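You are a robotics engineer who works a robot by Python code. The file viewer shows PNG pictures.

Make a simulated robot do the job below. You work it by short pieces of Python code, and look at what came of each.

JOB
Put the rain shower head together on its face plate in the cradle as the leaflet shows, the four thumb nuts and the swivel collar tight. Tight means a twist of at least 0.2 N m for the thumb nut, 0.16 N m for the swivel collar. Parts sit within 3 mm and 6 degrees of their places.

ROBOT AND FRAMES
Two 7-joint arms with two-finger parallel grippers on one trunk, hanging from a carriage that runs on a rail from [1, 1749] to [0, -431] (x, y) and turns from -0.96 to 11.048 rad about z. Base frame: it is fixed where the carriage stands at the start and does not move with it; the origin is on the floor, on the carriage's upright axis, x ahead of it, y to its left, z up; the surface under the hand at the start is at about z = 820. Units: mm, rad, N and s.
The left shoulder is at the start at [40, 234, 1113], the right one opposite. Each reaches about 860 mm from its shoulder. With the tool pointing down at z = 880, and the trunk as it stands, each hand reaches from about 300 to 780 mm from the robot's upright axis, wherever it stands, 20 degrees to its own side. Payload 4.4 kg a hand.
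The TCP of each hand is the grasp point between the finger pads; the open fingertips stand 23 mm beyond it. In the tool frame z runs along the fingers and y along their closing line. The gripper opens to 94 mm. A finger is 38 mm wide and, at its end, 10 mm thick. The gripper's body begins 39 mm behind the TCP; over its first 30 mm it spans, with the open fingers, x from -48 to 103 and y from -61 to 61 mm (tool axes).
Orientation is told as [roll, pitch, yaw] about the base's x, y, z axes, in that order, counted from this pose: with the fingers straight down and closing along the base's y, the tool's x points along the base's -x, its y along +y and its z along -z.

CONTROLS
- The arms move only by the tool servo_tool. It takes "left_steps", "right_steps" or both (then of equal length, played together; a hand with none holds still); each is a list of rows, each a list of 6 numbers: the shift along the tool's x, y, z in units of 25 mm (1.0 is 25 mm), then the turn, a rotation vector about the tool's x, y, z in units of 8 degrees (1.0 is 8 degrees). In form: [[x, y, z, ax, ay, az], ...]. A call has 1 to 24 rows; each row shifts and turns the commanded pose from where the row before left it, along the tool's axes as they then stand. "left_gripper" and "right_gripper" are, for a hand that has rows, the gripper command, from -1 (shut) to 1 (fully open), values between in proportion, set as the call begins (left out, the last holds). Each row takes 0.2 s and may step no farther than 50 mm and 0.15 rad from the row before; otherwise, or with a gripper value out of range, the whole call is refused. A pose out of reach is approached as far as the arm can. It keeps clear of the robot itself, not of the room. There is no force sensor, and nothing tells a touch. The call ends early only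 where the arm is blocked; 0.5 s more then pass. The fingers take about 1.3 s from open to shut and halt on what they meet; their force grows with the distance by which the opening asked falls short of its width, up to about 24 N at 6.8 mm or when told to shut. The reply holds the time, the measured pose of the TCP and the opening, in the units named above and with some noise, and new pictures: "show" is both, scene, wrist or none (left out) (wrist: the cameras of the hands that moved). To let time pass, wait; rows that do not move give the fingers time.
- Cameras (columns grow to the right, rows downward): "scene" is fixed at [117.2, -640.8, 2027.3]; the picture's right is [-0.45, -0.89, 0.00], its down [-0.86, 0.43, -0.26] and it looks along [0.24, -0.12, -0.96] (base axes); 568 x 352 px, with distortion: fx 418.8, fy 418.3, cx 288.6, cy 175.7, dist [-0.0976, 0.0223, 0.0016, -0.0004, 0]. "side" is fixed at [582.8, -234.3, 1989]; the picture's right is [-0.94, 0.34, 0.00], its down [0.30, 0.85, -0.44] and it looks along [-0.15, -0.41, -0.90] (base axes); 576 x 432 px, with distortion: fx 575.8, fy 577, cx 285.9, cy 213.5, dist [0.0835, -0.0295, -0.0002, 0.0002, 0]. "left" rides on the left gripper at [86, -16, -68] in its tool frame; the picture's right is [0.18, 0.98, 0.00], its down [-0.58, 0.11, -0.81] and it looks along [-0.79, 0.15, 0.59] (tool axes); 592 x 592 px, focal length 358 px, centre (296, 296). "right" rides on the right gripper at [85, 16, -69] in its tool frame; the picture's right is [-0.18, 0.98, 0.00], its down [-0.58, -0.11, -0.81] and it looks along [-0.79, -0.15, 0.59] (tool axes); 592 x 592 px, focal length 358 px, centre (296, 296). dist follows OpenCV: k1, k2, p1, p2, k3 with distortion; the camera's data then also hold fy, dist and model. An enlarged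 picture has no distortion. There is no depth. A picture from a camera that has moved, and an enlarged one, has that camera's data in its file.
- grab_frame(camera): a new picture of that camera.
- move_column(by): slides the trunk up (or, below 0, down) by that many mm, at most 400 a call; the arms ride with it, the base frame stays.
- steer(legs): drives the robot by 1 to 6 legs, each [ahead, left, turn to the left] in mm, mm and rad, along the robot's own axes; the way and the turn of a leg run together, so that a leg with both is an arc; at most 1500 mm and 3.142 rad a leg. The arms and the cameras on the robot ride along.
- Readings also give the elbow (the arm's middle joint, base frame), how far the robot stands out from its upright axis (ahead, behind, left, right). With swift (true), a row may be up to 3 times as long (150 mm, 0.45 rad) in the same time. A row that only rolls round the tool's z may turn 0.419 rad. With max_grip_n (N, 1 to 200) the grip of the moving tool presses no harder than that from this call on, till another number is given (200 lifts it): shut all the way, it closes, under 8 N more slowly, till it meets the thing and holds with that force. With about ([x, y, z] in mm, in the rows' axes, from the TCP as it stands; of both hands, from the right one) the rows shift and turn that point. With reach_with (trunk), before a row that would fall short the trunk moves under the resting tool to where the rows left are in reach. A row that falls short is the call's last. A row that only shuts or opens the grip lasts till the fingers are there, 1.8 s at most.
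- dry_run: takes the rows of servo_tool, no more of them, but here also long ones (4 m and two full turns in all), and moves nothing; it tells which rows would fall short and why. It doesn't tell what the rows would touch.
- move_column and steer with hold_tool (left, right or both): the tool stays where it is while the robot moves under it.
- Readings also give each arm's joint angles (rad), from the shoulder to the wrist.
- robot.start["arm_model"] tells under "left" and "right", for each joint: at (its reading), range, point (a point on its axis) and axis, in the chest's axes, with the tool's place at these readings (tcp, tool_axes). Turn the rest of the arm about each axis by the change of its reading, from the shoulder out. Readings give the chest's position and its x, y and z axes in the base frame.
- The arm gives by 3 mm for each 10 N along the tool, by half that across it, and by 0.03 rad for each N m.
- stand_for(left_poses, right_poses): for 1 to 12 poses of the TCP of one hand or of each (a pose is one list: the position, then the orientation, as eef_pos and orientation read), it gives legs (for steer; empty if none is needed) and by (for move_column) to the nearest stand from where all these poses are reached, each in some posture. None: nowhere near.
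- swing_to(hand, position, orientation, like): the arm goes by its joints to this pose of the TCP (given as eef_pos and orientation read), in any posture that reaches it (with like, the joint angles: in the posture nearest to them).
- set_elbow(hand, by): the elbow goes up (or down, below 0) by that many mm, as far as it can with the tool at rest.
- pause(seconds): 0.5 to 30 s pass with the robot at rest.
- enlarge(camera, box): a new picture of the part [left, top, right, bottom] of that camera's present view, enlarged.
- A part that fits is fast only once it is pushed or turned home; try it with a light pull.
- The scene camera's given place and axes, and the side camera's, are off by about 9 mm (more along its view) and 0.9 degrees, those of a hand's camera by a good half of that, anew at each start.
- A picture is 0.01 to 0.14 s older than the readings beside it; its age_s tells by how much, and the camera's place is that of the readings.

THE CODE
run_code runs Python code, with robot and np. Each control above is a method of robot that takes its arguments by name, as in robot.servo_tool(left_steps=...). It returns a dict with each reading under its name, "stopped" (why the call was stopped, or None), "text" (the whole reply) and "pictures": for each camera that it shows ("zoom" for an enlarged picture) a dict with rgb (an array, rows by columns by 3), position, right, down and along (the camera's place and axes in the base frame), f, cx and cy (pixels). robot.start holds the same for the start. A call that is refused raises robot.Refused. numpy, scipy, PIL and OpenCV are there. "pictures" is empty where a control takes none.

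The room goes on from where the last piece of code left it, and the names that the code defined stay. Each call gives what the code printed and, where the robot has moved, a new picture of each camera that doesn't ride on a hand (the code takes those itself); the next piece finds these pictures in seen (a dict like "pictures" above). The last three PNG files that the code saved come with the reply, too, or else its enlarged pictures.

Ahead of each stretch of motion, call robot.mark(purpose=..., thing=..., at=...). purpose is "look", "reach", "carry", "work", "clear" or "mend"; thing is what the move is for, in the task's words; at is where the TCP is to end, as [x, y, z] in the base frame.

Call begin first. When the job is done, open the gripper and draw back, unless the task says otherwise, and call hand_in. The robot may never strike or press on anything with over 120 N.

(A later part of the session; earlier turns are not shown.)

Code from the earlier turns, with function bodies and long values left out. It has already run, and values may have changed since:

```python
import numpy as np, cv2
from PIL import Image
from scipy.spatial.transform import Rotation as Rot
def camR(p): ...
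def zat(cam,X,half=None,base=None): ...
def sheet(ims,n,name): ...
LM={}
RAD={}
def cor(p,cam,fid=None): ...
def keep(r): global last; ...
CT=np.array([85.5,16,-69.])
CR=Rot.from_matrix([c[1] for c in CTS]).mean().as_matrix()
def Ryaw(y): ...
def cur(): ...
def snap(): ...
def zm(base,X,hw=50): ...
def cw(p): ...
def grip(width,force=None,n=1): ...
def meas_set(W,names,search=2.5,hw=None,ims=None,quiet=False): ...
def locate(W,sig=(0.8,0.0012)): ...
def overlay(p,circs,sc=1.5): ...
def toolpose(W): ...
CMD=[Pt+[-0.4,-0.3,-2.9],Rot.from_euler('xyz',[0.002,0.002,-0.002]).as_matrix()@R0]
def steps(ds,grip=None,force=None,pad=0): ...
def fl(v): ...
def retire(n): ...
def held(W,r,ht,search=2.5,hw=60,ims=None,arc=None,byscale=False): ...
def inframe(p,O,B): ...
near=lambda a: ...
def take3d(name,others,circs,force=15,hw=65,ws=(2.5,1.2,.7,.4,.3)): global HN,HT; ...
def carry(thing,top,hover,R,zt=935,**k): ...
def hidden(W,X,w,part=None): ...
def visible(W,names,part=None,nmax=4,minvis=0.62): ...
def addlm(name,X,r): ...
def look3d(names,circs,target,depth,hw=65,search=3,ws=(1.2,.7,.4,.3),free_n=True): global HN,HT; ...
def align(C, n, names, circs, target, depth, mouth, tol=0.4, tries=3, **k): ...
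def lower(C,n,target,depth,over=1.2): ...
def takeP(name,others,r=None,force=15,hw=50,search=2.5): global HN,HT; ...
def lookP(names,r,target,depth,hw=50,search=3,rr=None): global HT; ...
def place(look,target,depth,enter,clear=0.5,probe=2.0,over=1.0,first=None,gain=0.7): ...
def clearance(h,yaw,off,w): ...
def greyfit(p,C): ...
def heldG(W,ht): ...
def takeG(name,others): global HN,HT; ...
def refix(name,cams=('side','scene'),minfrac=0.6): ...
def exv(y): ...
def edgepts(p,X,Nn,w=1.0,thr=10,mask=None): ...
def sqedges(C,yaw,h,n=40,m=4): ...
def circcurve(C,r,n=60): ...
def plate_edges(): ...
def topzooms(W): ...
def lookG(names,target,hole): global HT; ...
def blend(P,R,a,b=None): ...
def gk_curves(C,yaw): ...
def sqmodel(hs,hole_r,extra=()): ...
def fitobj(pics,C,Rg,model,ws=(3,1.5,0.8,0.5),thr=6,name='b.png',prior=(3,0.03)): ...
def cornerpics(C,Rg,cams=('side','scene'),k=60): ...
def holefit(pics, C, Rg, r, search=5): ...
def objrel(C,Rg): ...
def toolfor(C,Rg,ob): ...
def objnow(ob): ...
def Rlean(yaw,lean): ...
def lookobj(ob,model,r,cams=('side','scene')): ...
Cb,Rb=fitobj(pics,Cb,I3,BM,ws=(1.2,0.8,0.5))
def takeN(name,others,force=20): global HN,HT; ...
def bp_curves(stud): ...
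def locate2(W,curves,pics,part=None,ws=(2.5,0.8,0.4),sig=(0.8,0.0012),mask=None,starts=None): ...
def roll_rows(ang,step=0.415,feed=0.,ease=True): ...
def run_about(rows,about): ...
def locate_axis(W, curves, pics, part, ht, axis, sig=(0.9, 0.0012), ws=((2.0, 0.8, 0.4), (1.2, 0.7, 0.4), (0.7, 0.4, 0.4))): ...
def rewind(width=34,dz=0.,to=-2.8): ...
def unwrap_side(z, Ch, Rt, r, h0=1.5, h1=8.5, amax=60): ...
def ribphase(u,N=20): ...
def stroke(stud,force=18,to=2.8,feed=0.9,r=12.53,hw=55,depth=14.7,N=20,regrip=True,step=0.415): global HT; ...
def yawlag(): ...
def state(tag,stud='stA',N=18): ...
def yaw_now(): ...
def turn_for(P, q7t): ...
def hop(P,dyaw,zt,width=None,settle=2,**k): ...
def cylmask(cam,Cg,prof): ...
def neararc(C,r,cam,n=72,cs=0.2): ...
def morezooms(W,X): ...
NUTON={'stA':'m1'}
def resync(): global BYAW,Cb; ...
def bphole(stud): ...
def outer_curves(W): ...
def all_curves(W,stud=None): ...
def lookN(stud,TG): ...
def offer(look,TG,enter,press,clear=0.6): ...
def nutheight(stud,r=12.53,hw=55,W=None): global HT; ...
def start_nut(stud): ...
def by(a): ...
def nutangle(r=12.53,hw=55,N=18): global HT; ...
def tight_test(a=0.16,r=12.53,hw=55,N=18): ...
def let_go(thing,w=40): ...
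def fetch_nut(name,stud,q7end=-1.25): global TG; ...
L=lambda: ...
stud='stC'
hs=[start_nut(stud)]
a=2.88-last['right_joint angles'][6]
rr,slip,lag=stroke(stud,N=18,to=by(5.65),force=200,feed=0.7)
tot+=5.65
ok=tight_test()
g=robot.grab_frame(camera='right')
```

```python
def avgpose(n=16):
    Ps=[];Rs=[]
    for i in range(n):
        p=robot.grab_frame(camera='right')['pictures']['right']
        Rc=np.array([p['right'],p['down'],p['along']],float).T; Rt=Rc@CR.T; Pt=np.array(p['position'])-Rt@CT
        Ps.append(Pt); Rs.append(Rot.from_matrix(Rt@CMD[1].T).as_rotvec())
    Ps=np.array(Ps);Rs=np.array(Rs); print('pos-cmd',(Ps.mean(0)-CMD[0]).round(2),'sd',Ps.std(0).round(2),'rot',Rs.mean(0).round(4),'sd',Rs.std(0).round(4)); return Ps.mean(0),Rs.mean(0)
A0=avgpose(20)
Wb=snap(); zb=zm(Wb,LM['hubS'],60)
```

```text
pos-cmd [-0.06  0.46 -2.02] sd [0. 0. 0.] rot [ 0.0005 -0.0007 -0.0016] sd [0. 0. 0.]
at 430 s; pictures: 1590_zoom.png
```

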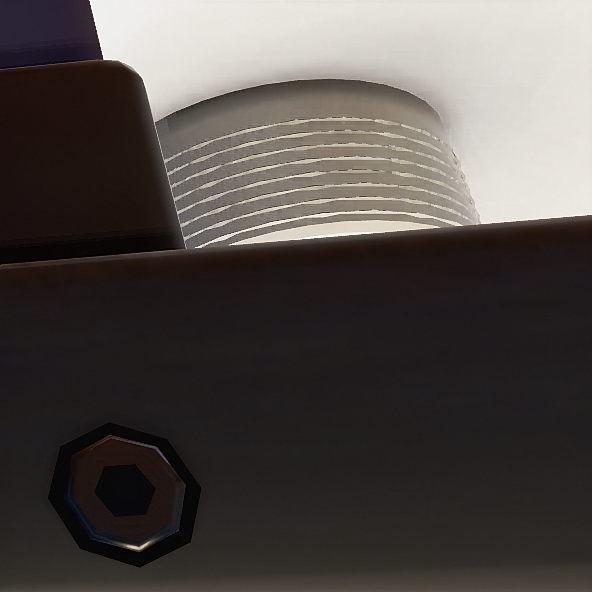

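```python
def fullzooms():
    return [robot.enlarge(camera='right',box=b)['pictures']['zoom'] for b in ([0,0,200,200],[0,150,200,350],[200,0,400,200],[392,0,592,200],[392,150,592,350])]
Zb=fullzooms(); rb=dict(last)
addlm('m4',[*LM[stud][:2],Cb[2]+12.9],12.53); NUTON[stud]='m4'
MARKS=['collar','swivel','hubS','m1','m2','m3','m4']
let_go('thumb nut',w=40)
Za=fullzooms(); Wa=snap(); print(rb['right_joint angles'],last['right_joint angles'],yawlag(),cur()[0]-CMD[0])
sheet([Wb['rgb'],Wa['rgb']],2,'a.png')
```

```text
grip 40.3 [327.7, -771.8, 891.3] 430.7
[0.412, 1.674, -1.585, 2.274, 0.637, -0.705, 2.88] [0.41, 1.676, -1.587, 2.274, 0.634, -0.702, 2.882] -0.0033 [ 0.3428 -0.4728 -2.168 ]
at 431 s; pictures: scene, side, a.png
```

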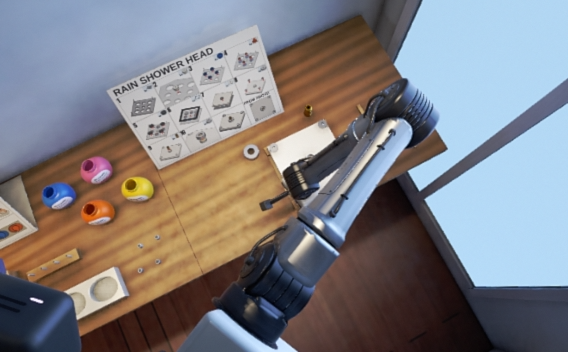

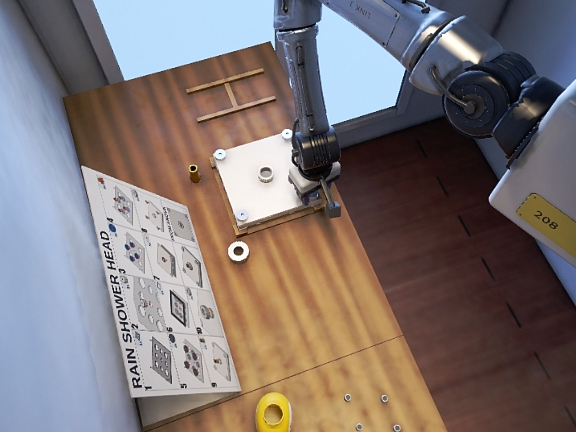

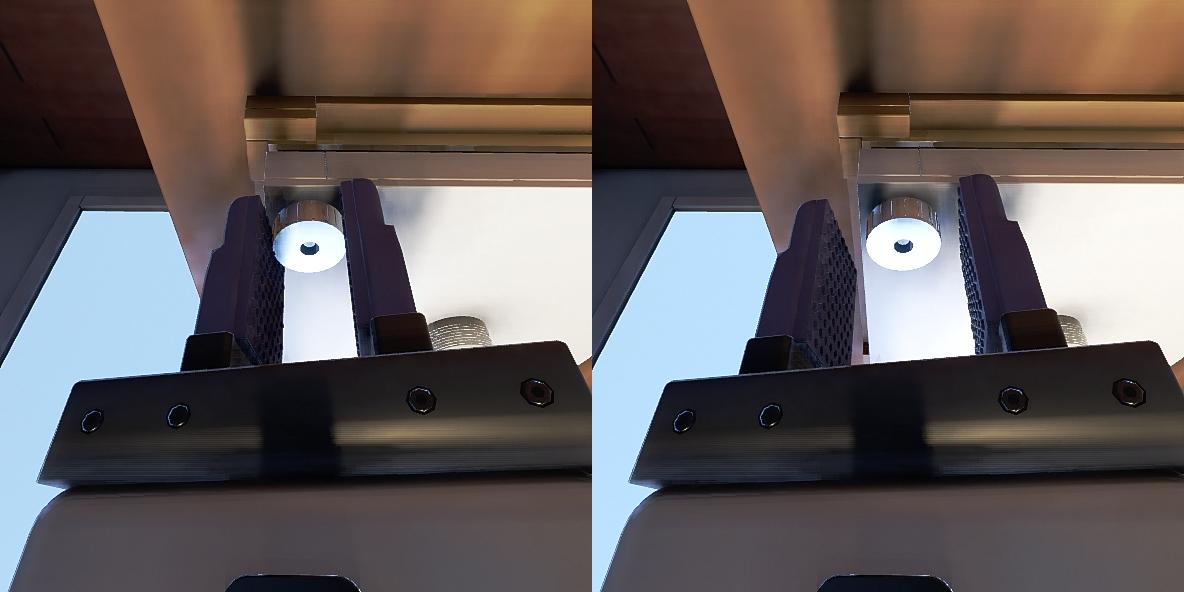

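```python
import cv2
from scipy.optimize import least_squares
Rc0=camR(cw(Wb)); Pc0=cw(Wb)['position']
def dirs(p,uv):
    return np.stack([(uv[:,0]-p['cx'])/p['f'],(uv[:,1]-p['cy'])/p['f'],np.ones(len(uv))],1)
print([ (round(p['f']),round(p['cx']),round(p['cy'])) for p in Zb], np.round(Zb[0]['along'],3),np.round(Wb['along'],3))
rows=[];vis=[]
for pb,pa in zip(Zb,Za):
    g0=cv2.cvtColor(pb['rgb'],cv2.COLOR_RGB2GRAY); g1=cv2.cvtColor(pa['rgb'],cv2.COLOR_RGB2GRAY)
    g0=cv2.GaussianBlur(g0,(0,0),1.2); g1=cv2.GaussianBlur(g1,(0,0),1.2)
    pts=cv2.goodFeaturesToTrack(g0,60,0.01,14,blockSize=9)
    p1,st,er=cv2.calcOpticalFlowPyrLK(g0,g1,pts,None,winSize=(31,31),maxLevel=2)
    im=pb['rgb'].copy()
    for a,b,s,e in zip(pts[:,0],p1[:,0],st[:,0],er[:,0]):
        if s and e<8: cv2.arrowedLine(im,tuple(int(x) for x in a),tuple(int(x) for x in a+(b-a)*5),(0,255,0),1); rows.append((pb,pa,a,b))
    vis.append(im)
sheet(vis,3,'a.png')
```

```text
[(1058, 876, 876), (1058, 876, 432), (1058, 284, 876), (1058, -284, 876), (1058, -284, 432)] [ 0.009 -0.805 -0.593] [ 0.01  -0.805 -0.593]
at 431 s; pictures: a.png
```

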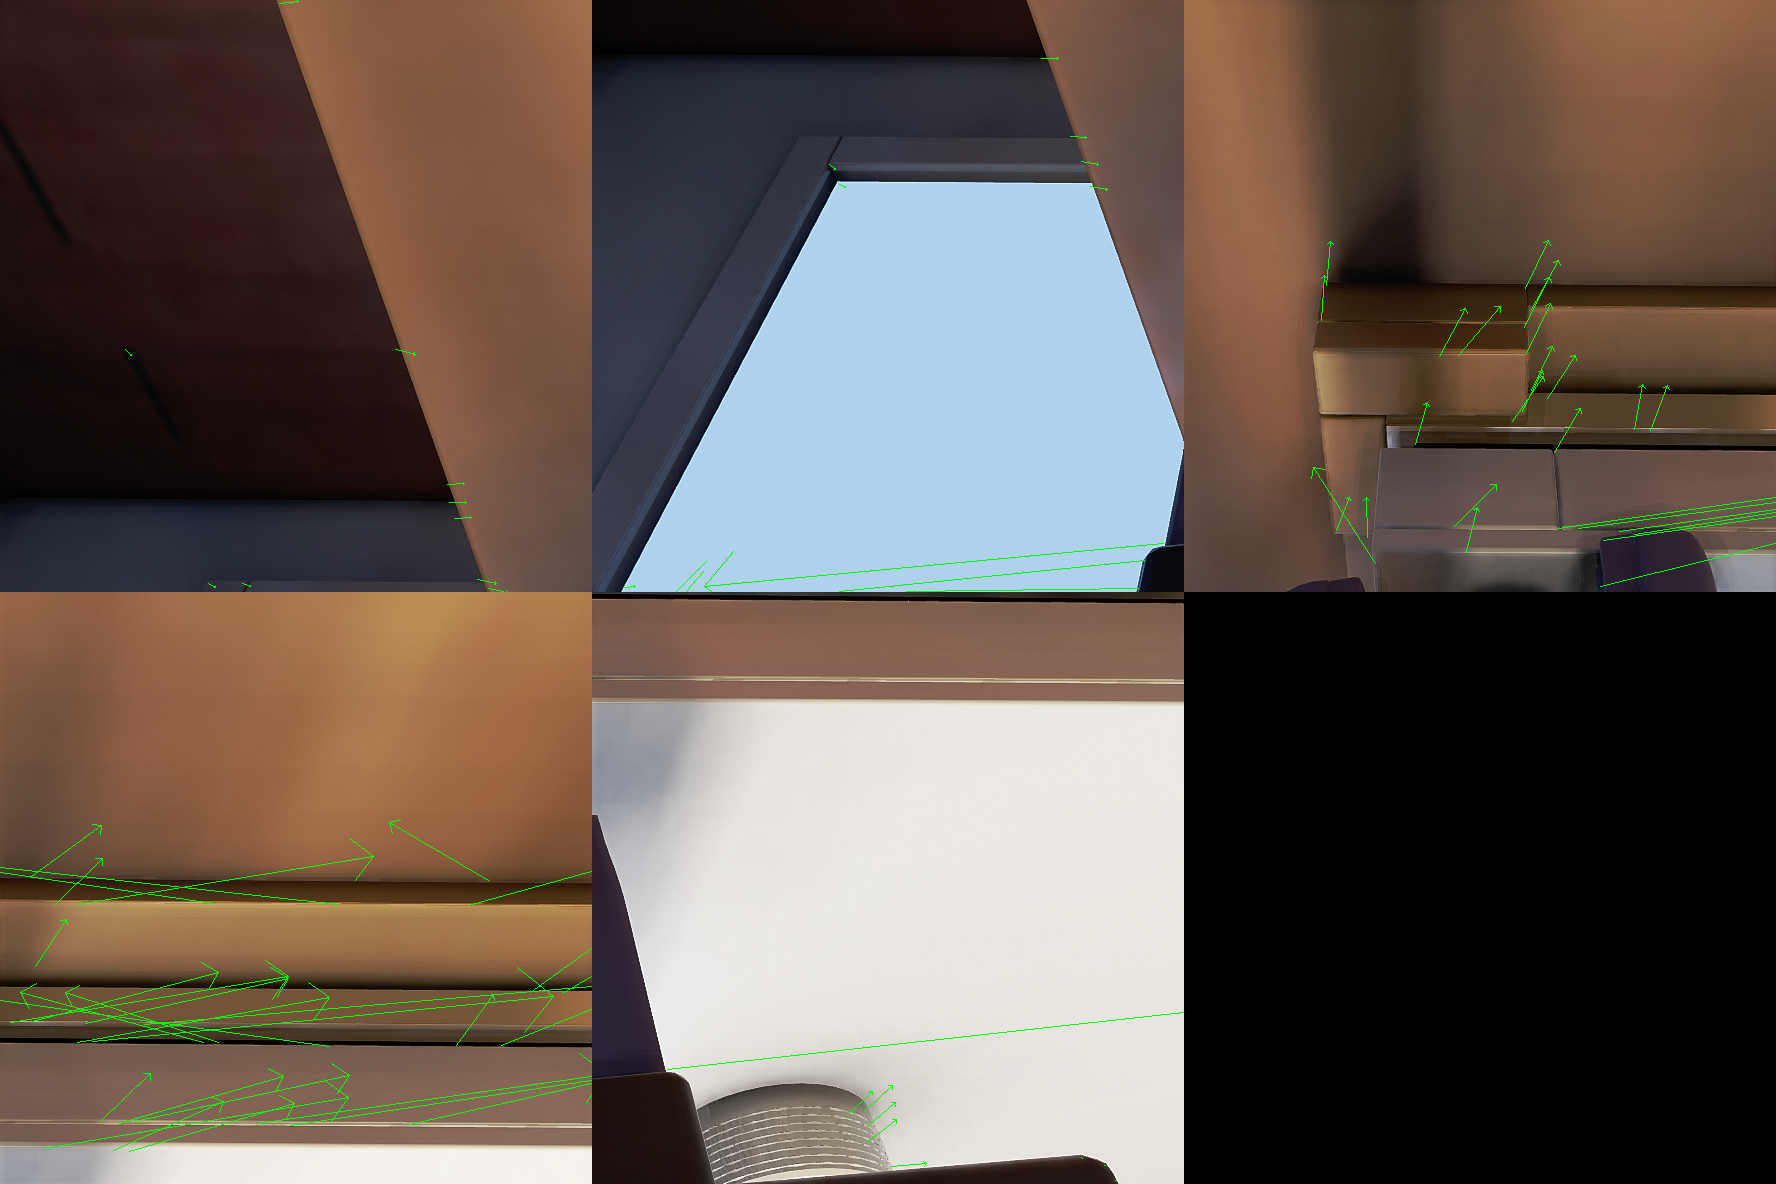

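```python
robot.mark(purpose='work',thing='thumb nut',at=fl([*LM[stud][:2],Cb[2]+12.9+14.3]))
rewind(to=2.0); MARKS=['collar','swivel','hubS','m1','m2','m3']; W,C=nutheight(stud)
rr,slip,lag=stroke(stud,N=18,to=by(0.52),force=200,feed=0.0,step=0.18,depth=14.3)
Z0=fullzooms()
ok=tight_test(); print(ok); Zb=fullzooms(); Wb=snap()
```

```text
rewound: q7 2.012 w 34.0 t 432.4
held [ 329.18 -771.38  875.63] in tool [-2.18  0.67 15.48] by scale [-2.77  0.59 16.04] dr -0.082 frac 0.92
frame 201 circles 0 edge pts 143 inl 111 corr [-0.58  1.02  1.4 ] [ 0.0009 -0.0004 -0.0013]
TOP over back plate 12.27 act-cmd [-1.07  1.32 -0.99] []
grip 24.1 [328.9, -770.0, 892.3] 433.7
held [ 327.68 -769.38  877.48] in tool [ 1.36 -0.03 14.83] by scale [ 0.47 -0.15 15.7 ] dr -0.128 frac 0.79
held [ 329.38 -770.87  876.6 ] in tool [ 1.07 -0.14 15.7 ] by scale [ 1.56 -0.07 15.21] dr 0.072 frac 0.89
STROKE q7 2.0 -> 2.524 yaw lag -0.0013 -> -0.0003 rib slip deg -8.4 [0.23 0.2 ] w 23.9 t 434.7 stopped None
held [ 329.37 -770.87  876.6 ] in tool [ 1.07 -0.14 15.7 ] by scale [ 1.56 -0.08 15.22] dr 0.071 frac 0.89
held [ 328.67 -771.82  876.38] in tool [ 0.16 -0.16 15.22] by scale [ 0.37 -0.13 15.02] dr 0.029 frac 0.75
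TEST hand turned 9.2 deg, pads slipped 8.9 deg; q7 2.686 lag 0.0017
True
at 436 s; pictures: scene, side, a.png, n.png, ribs.png
```

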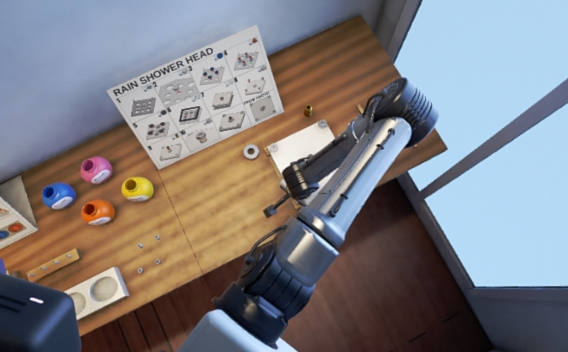

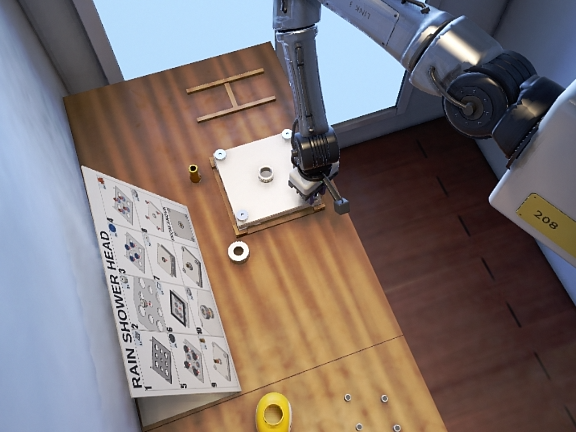

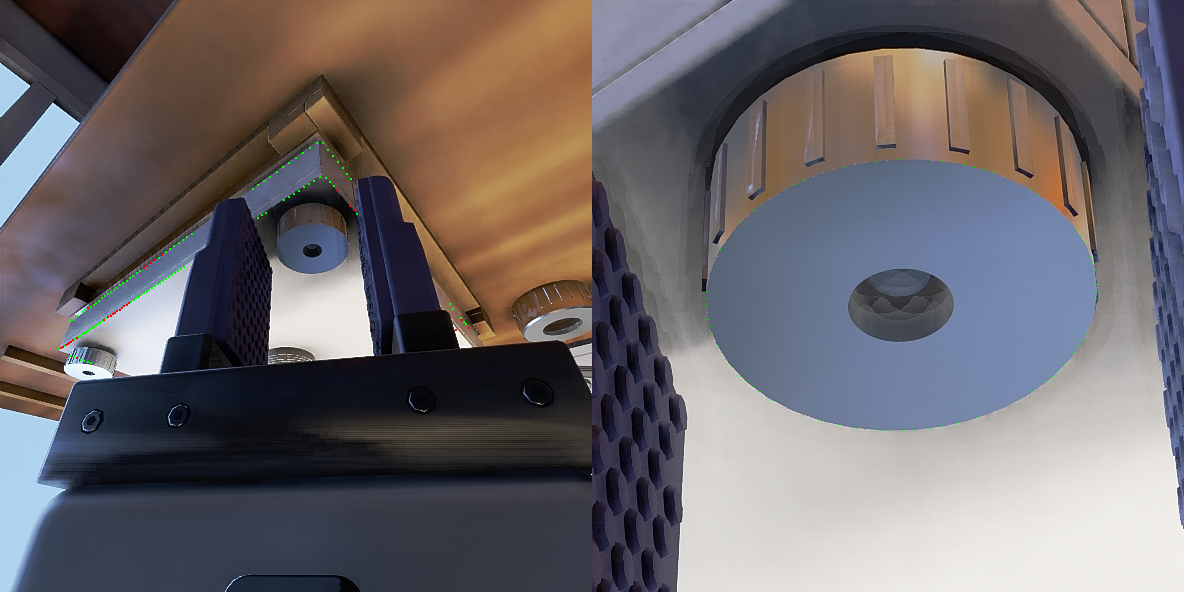

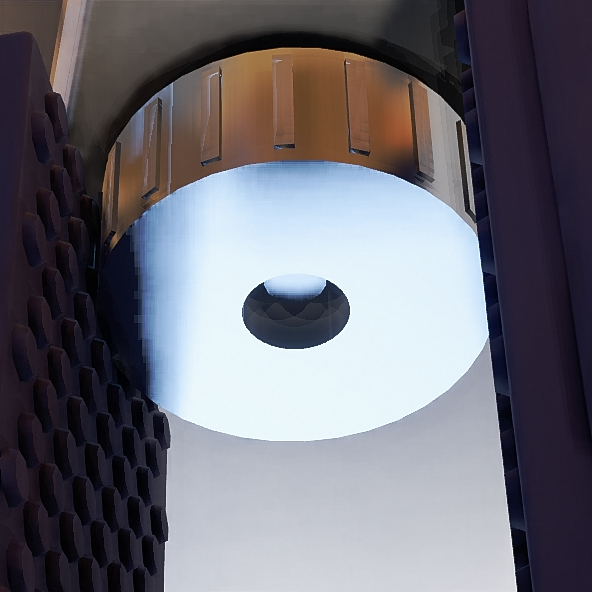

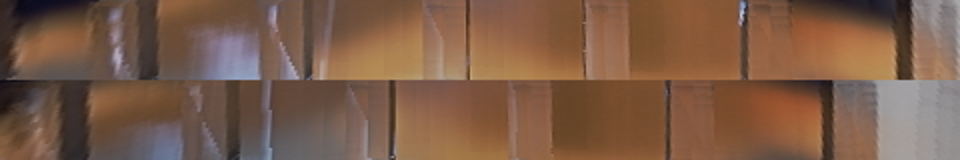

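```python
print(np.degrees(np.arctan2(CMD[1][1,0],CMD[1][0,0])),yaw_now())
ims=[]
for cam in('side','scene'):
    for X in (LM['swivel']-[0,0,25],LM['hubS'],LM['collar']-[0,0,10]):
        z=zat(cam,X); ims.append(overlay(cor(z,cam),[(LM['swivel'],6.9),(LM['swivel'],10),(LM['hubS'],13.2),(LM['hubS'],18),(LM['collar'],11.11),(LM['collar'],22.5)],1))
sheet(ims,3,'a.png'); print(RAD)
```

```text
112.18022865922083 -1.183678307846292
{'H2': np.float64(18.32895284744238), 'H1': np.float64(14.368880225623908), 'H0': np.float64(10.397901370002984), 'b': np.float64(16.98180744162736), 'bp': np.float64(3.928521627264874), 'collar': np.float64(11.105627839813433), 'g': np.float64(1.0816872714672432), 'gk': np.float64(3.9691483778276573), 'hub': np.float64(13.459169939612657), 'n': np.float64(12.516416663025856), 'o': np.float64(6.021166989976683), 'swivel': np.float64(6.9010785534925985), 'white': np.float64(2.2582684594511706), 'whiteS': 2.26, 'c': 16.97, 'st': 1.95, 'hubS': 13.46, 'm': 12.53}
at 436 s; pictures: a.png
```

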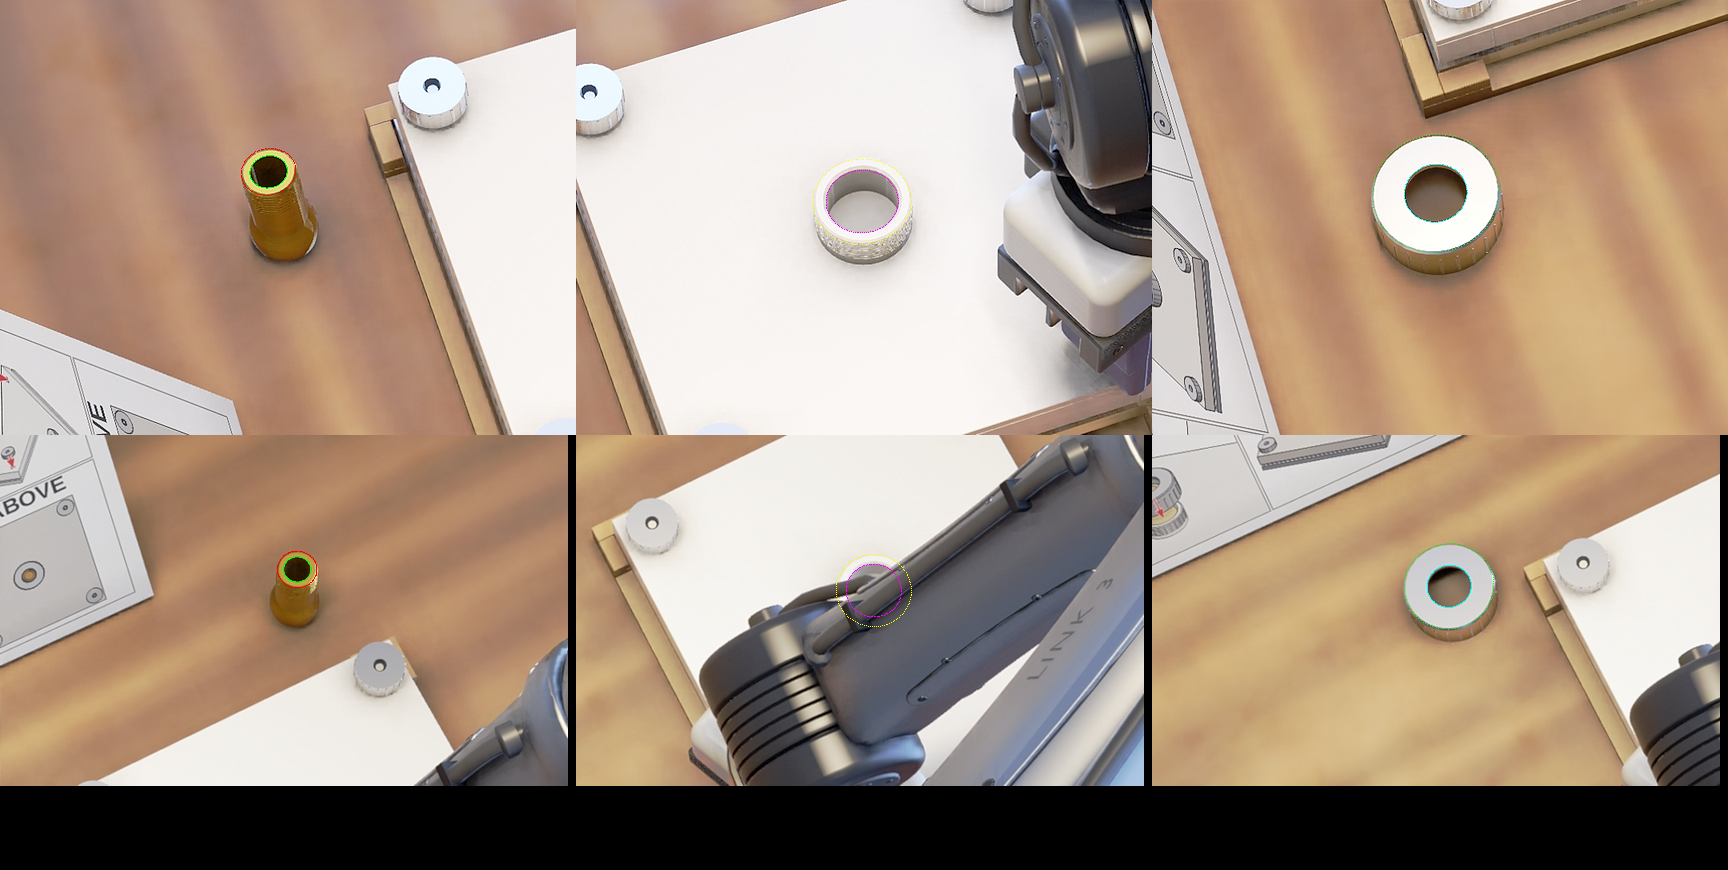

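```python
blend(*toolpose(Wb),0.3)
MARKS=['collar','hubS','m1','m2','m3','m4']
let_go('thumb nut',w=44); Za=fullzooms()
Ps=LM['swivel']+[0,0,4.5]
robot.mark(purpose='reach',thing='swivel',at=fl(Ps))
hop(Ps,1.19,932,settle=3)
W=snap(); v=visible(W,MARKS); print(v); meas_set(W,['swivel']+v,search=4); locate(W); Pt,Rt=toolpose(W); t=Rt.T@(LM['swivel']-Pt); print('swivel in tool',t.round(2))
z=zm(W,LM['swivel']-[0,0,22],75)
sheet([W['rgb'],overlay(cw(z),[(LM['swivel'],6.9),(LM['swivel']-[0,0,1],10.4),(LM['swivel']-[0,0,40],12.5)],1)],2,'a.png')
```

```text
grip 44.6 [328.9, -772.0, 891.6] 436.6
15 rows; err [-0.7  1.1 -1.4] [ 0.002  0.    -0.003] t 439.7 w 44.6 q [0.326, 1.489, -1.138, 1.351, 1.693, -0.764, 0.229]
['m3']
swivel right 207 d [-0.5   0.14] dr -0.0 frac 1.0
m3 right 207 d [ 0.23 -0.14] dr -0.19 frac 0.67
frame 207 n 2 corr [-0.37  0.22  0.62] [-0.0001 -0.0006 -0.0021] maxres 1.9
swivel in tool [-1.   -1.17  3.81]
at 440 s; pictures: scene, side, a.png
```

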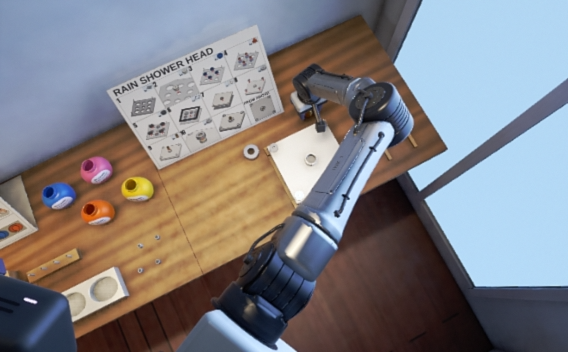

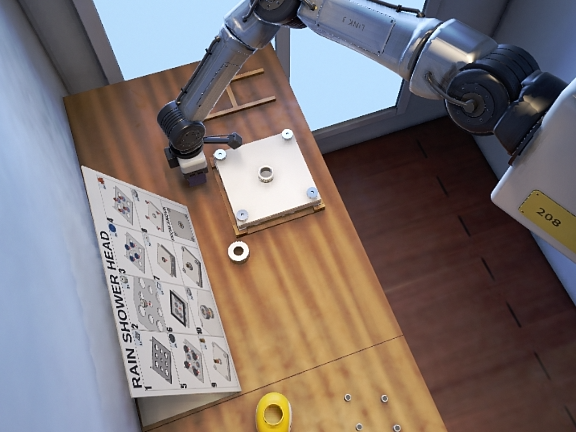

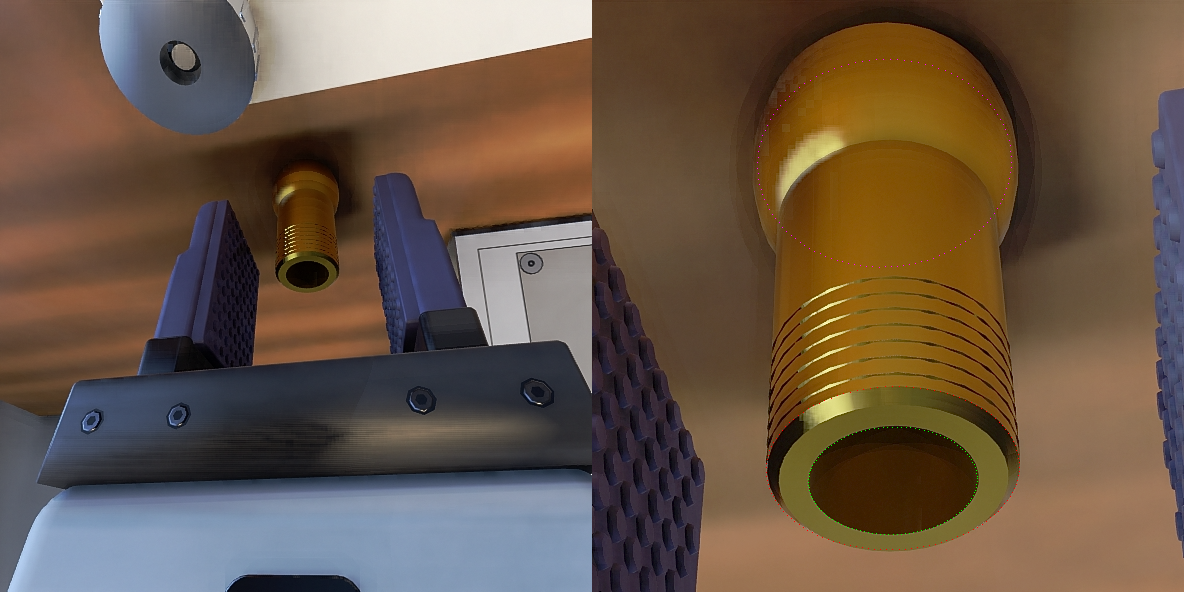

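```python
Ssw=LM['swivel'].copy(); q=cw(z)
Image.fromarray(overlay(q,[(Ssw-[0,0,50],11.5),(Ssw-[0,0,44],13),(Ssw-[0,0,32],10.4),(Ssw-[0,0,50],12.5)],2)).save('p.png')
blend(Pt,Rt,0.7); d=Rt@np.array([t[0]*0.7,t[1]*0.8,0])
steps([d],grip=-1.0,force=16); grip(None,16)
W=snap(); meas_set(W,['m3'],search=3,quiet=True); locate(W); Pt,Rt=toolpose(W); t=Rt.T@(Ssw-Pt); t[1]=0
Ch,HT,z,Pt,Rt=held(W,6.9,t,search=2,hw=50); HN=Rt.T@[0,0,1.]; print('shift',(Ch-Ssw).round(2),'act-cmd',(Pt-CMD[0]).round(2))
z=zm(W,Ssw-[0,0,22],75)
sheet([W['rgb'],overlay(cw(z),[(Ch,6.9),(Ch-[0,0,1],10.4),(Ch-[0,0,44],13),(Ch-[0,0,32],10.4)],1)],2,'a.png')
```

```text
steps: meas-cmd [-0.5 -0.5  0.3] w 26.7 t 440.8
grip 20.0 [555.0, -920.2, 874.5] 441.3
frame 208 n 1 corr [-0.14  0.9  -0.14] [0.0001 0.     0.    ] maxres 1.1
held [ 555.65 -919.39  870.27] in tool [-0.79 -0.11  4.09] by scale [0.25 0.03 3.21] dr 0.083 frac 1.0
shift [0.1  0.34 0.  ] act-cmd [-0.63  0.46  0.2 ]
at 441 s; pictures: scene, side, p.png, a.png
```

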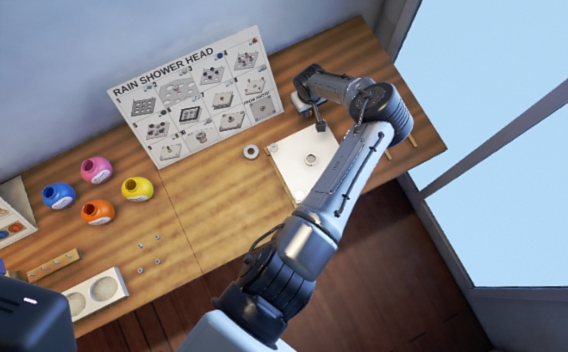

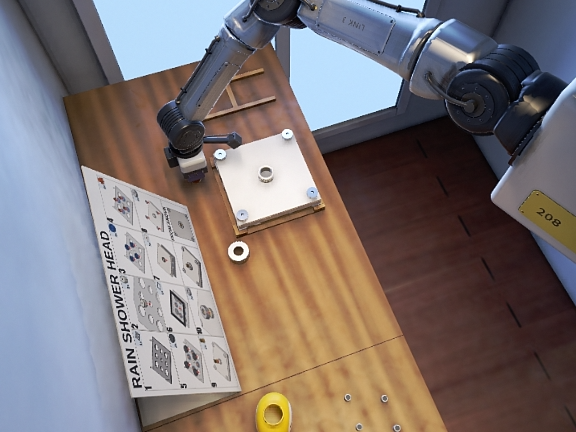

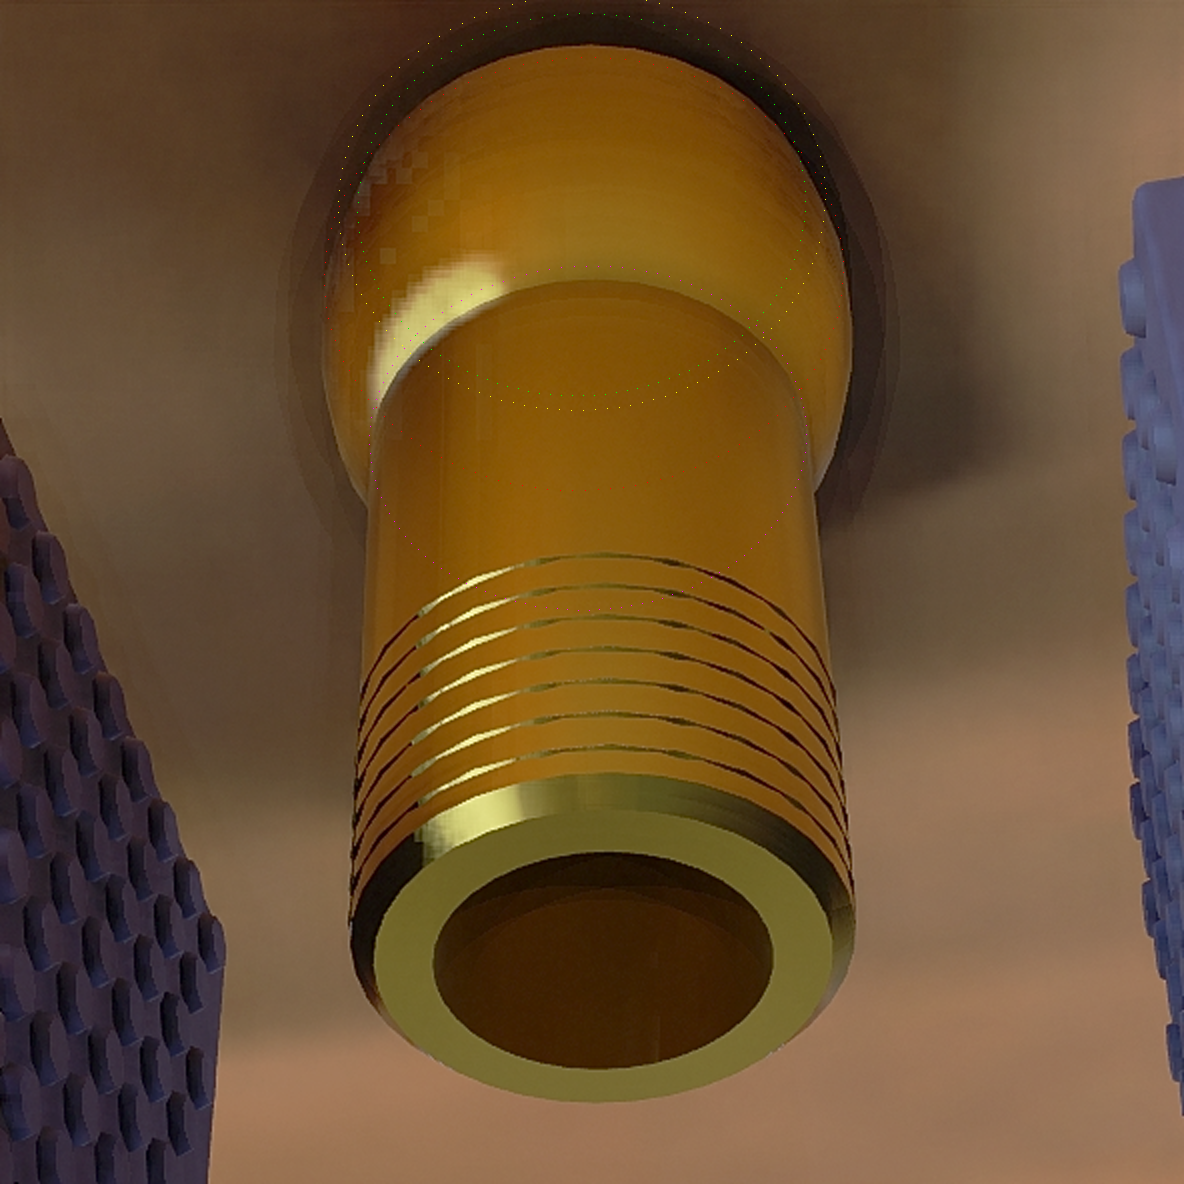

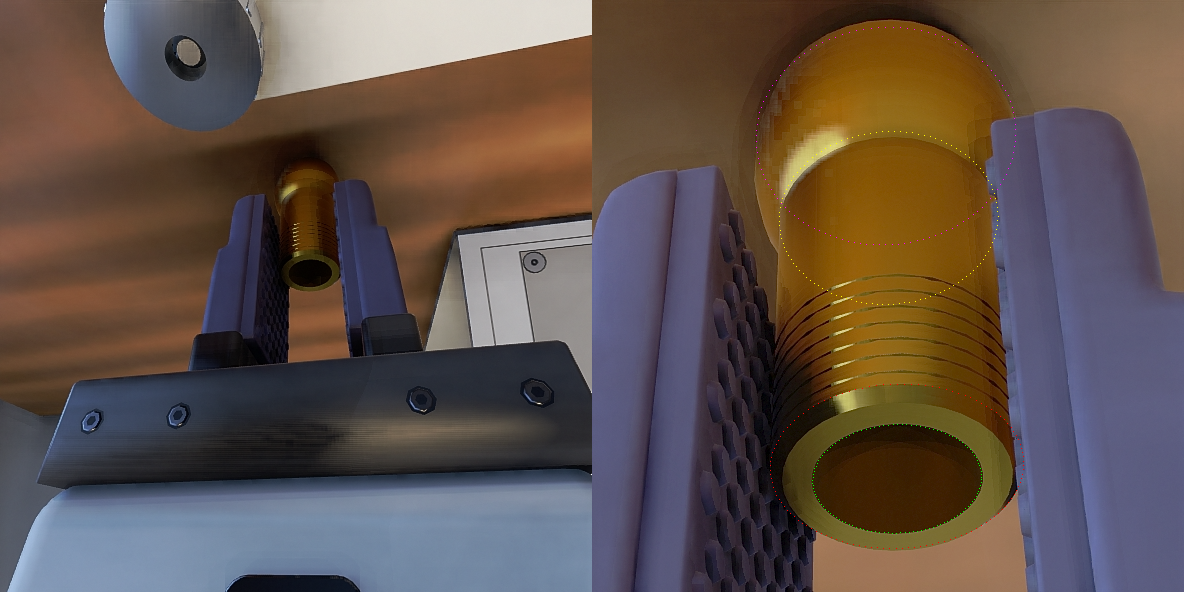

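```python
retire('swivel'); blend(Pt,Rt,0.6)
resync(); print(Cb,LM['hubS'])
TS=np.array([Cb[0],Cb[1],Cb[2]+50.0])
R=Ryaw(yaw_now()+0.87); P=TS-R@HT
robot.mark(purpose='carry',thing='swivel',at=fl(P))
hop(P+[0,0,22],0.87,958,settle=3)
def lookS():
    global HT
    W=snap(); part=([HT[0]-13,-13,HT[2]],[HT[0]+13,13,HT[2]+50])
    v=visible(W,[k for k in MARKS if k!='hubS'],part,minvis=0.6)
    if v: meas_set(W,v,quiet=True,search=3.5); locate(W)
    Pt,Rt=toolpose(W); Cg=Pt+Rt@HT; pics=morezooms(W,LM['hubS'])
    cam=cw(W)['position']
    cur_=outer_curves(W)+[neararc(Cb,18.0,cam),neararc(LM['hubS'],13.46,cam,n=48,cs=0.1)]
    im=locate2(W,cur_,pics,None,ws=(2.5,0.8,0.4),mask=cylmask(cam,Cg,[(0,11),(-10,11),(-20,11),(-30,11),(-35,13.3),(-40,13.8),(-45,13.3),(-50,9)]))
    C,ht,z,Pt,Rt=held(W,6.9,HT,search=1.5,hw=50); n=Rt@HN
    print(v,'top-target',(C-TS).round(2),'ball-axis',(C-40*n-TS)[:2].round(2),'act-cmd',(Pt-CMD[0]).round(2))
    zz=cw(zm(W,C-34*n,70))
    sheet([im,overlay(zz,[(C,6.9),(C-31*n,10.4),(LM['hubS'],13.46),(Cb,18)],1)],2,'a.png')
    return W,C,n
W,C,n=lookS()
```

```text
fit: pts 431 inl 428 C [ 408.04 -850.05  863.99] rot [-0.0007 -0.001  -0.0004]
back plate moved [-0.18 -0.37 -0.18]
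studs: n 7 [-0.5983  0.0948  0.0007]
[ 408.041  -850.0496  864.169 ] [ 408.041  -850.0496  880.219 ]
12 rows; err [ 1.7 -1.3 -1.6] [-0.001 -0.    -0.004] t 443.8 w 20.0 q [0.255, 1.843, -1.307, 2.063, 1.237, -0.539, 0.038]
frame 209 n 2 corr [-0.05  0.33  0.61] [ 0.0014 -0.0002 -0.0012] maxres 1.5
frame 209 circles 2 edge pts 172 inl 158 corr [-0.16  0.18  0.56] [ 0.0011 -0.0014 -0.0003]
held [ 409.62 -851.17  935.33] in tool [-0.73 -0.11  4.09] by scale [0.39 0.04 3.15] dr 0.089 frac 1.0
['m3', 'm1'] top-target [ 1.58 -1.12 21.16] ball-axis [ 1.7  -1.19] act-cmd [ 1.11 -0.68 -0.37]
at 444 s; pictures: scene, side, b.png, a.png
```

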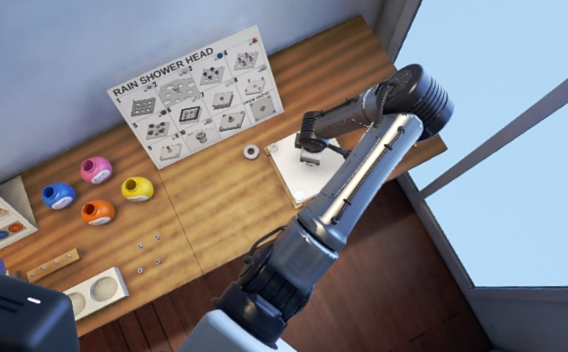

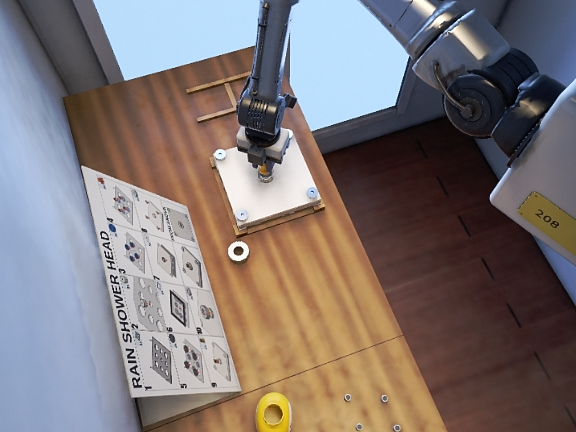

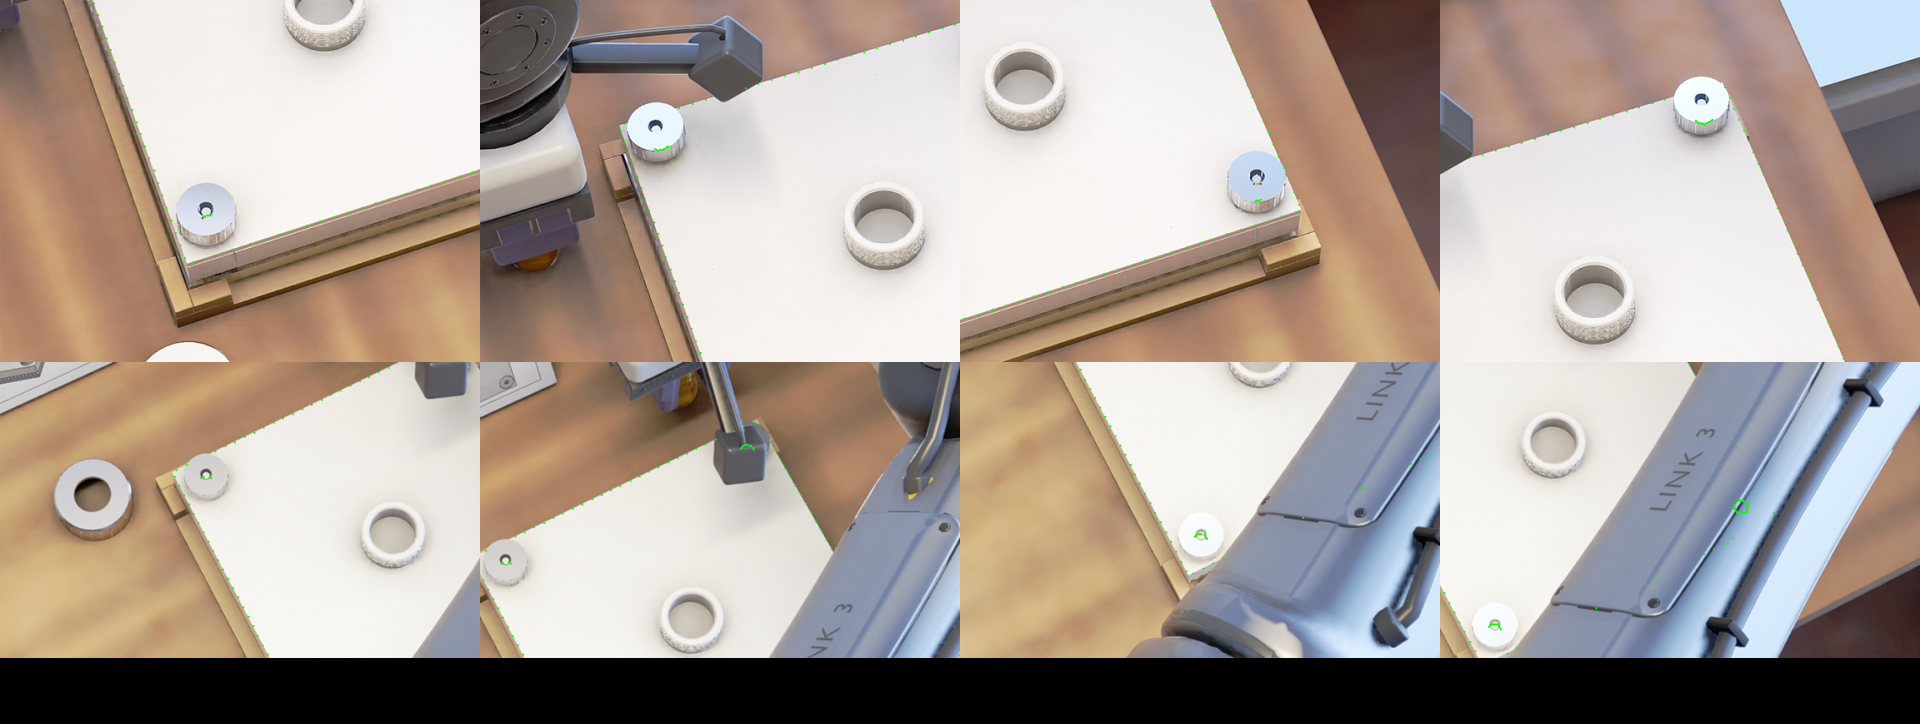

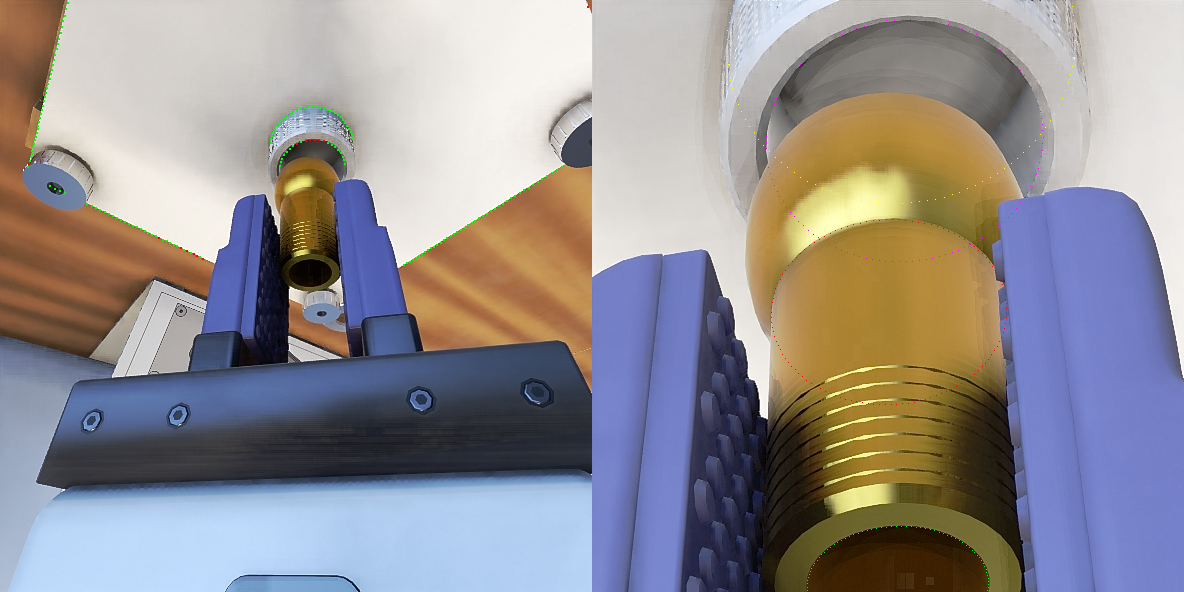

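```python
blend(*toolpose(W),0.6)
e=(TS-(C-40*n))[:2]*0.8; dz=10.5-(C[2]-TS[2])
steps([[e[0]*0.7,e[1]*0.7,dz*0.35],[e[0],e[1],dz*0.8],[e[0],e[1],dz]],pad=2)
W,C,n=lookS()
```

```text
steps: meas-cmd [ 0.9  0.  -0. ] w 20.0 t 444.9
frame 210 n 2 corr [-0.85 -0.13 -0.32] [ 0.0005  0.0003 -0.0006] maxres 1.3
frame 210 circles 2 edge pts 168 inl 149 corr [-0.79 -0.38 -0.23] [0.0003 0.0001 0.0007]
held [ 407.83 -850.23  924.6 ] in tool [-0.73 -0.11  4.09] by scale [0.42 0.05 3.12] dr 0.092 frac 1.0
['m3', 'm1'] top-target [-0.21 -0.18 10.43] ball-axis [-0.03 -0.27] act-cmd [ 0.02 -0.28 -0.22]
at 445 s; pictures: scene, side, a.png
```

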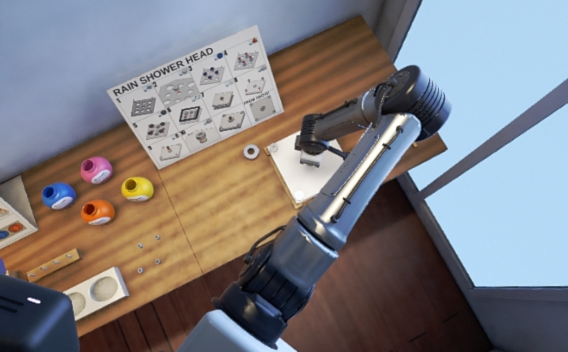

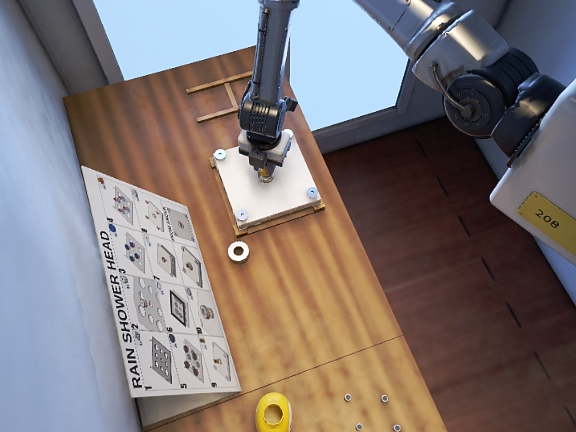

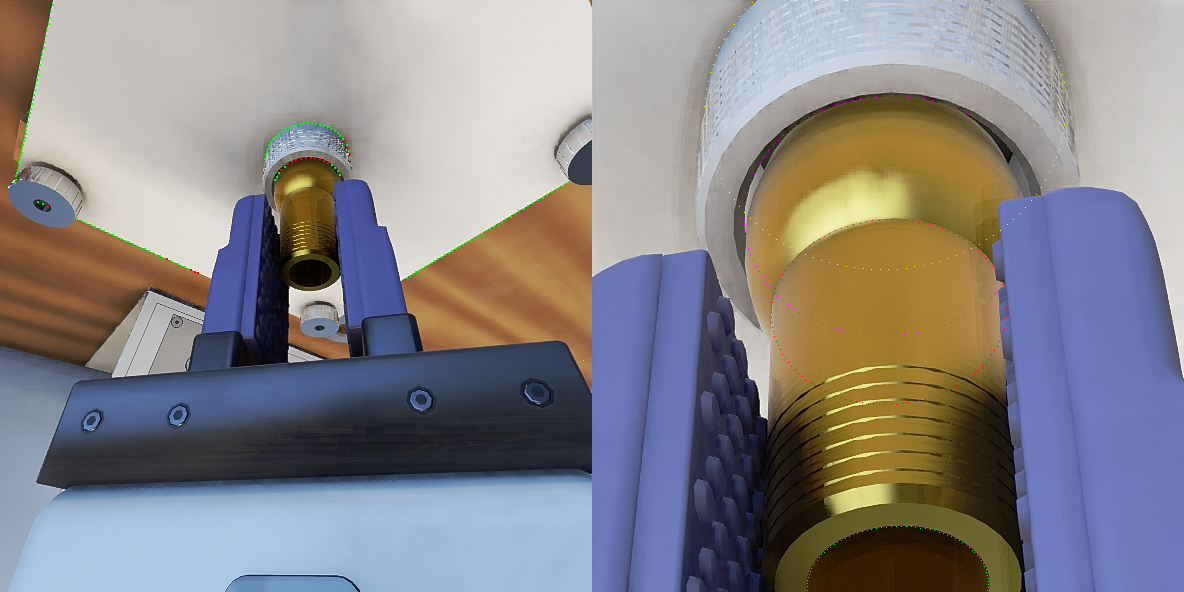

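```python
blend(*toolpose(W),0.5)
e=(TS-(C-40*n))[:2]*0.5; dz=-1.2-(C[2]-TS[2])
steps([[e[0],e[1],dz*t] for t in (0.25,0.6,0.87,1)],pad=1)
W,C,n=lookS()
```

```text
steps: meas-cmd [ 0.6 -0.6  2.1] w 20.0 t 446.0
frame 211 n 1 corr [-1.06  0.98 -0.6 ] [0.0002 0.0004 0.0002] maxres 1.3
frame 211 circles 1 edge pts 166 inl 149 corr [-0.95  0.93 -0.45] [-0.0002  0.0004  0.0002]
held [ 407.48 -849.58  914.72] in tool [-0.73 -0.11  4.09] by scale [0.47 0.05 3.08] dr 0.095 frac 1.0
['m3'] top-target [-0.56  0.47  0.55] ball-axis [-0.34  0.42] act-cmd [-0.36  0.37  1.64]
at 446 s; pictures: scene, side, a.png
```

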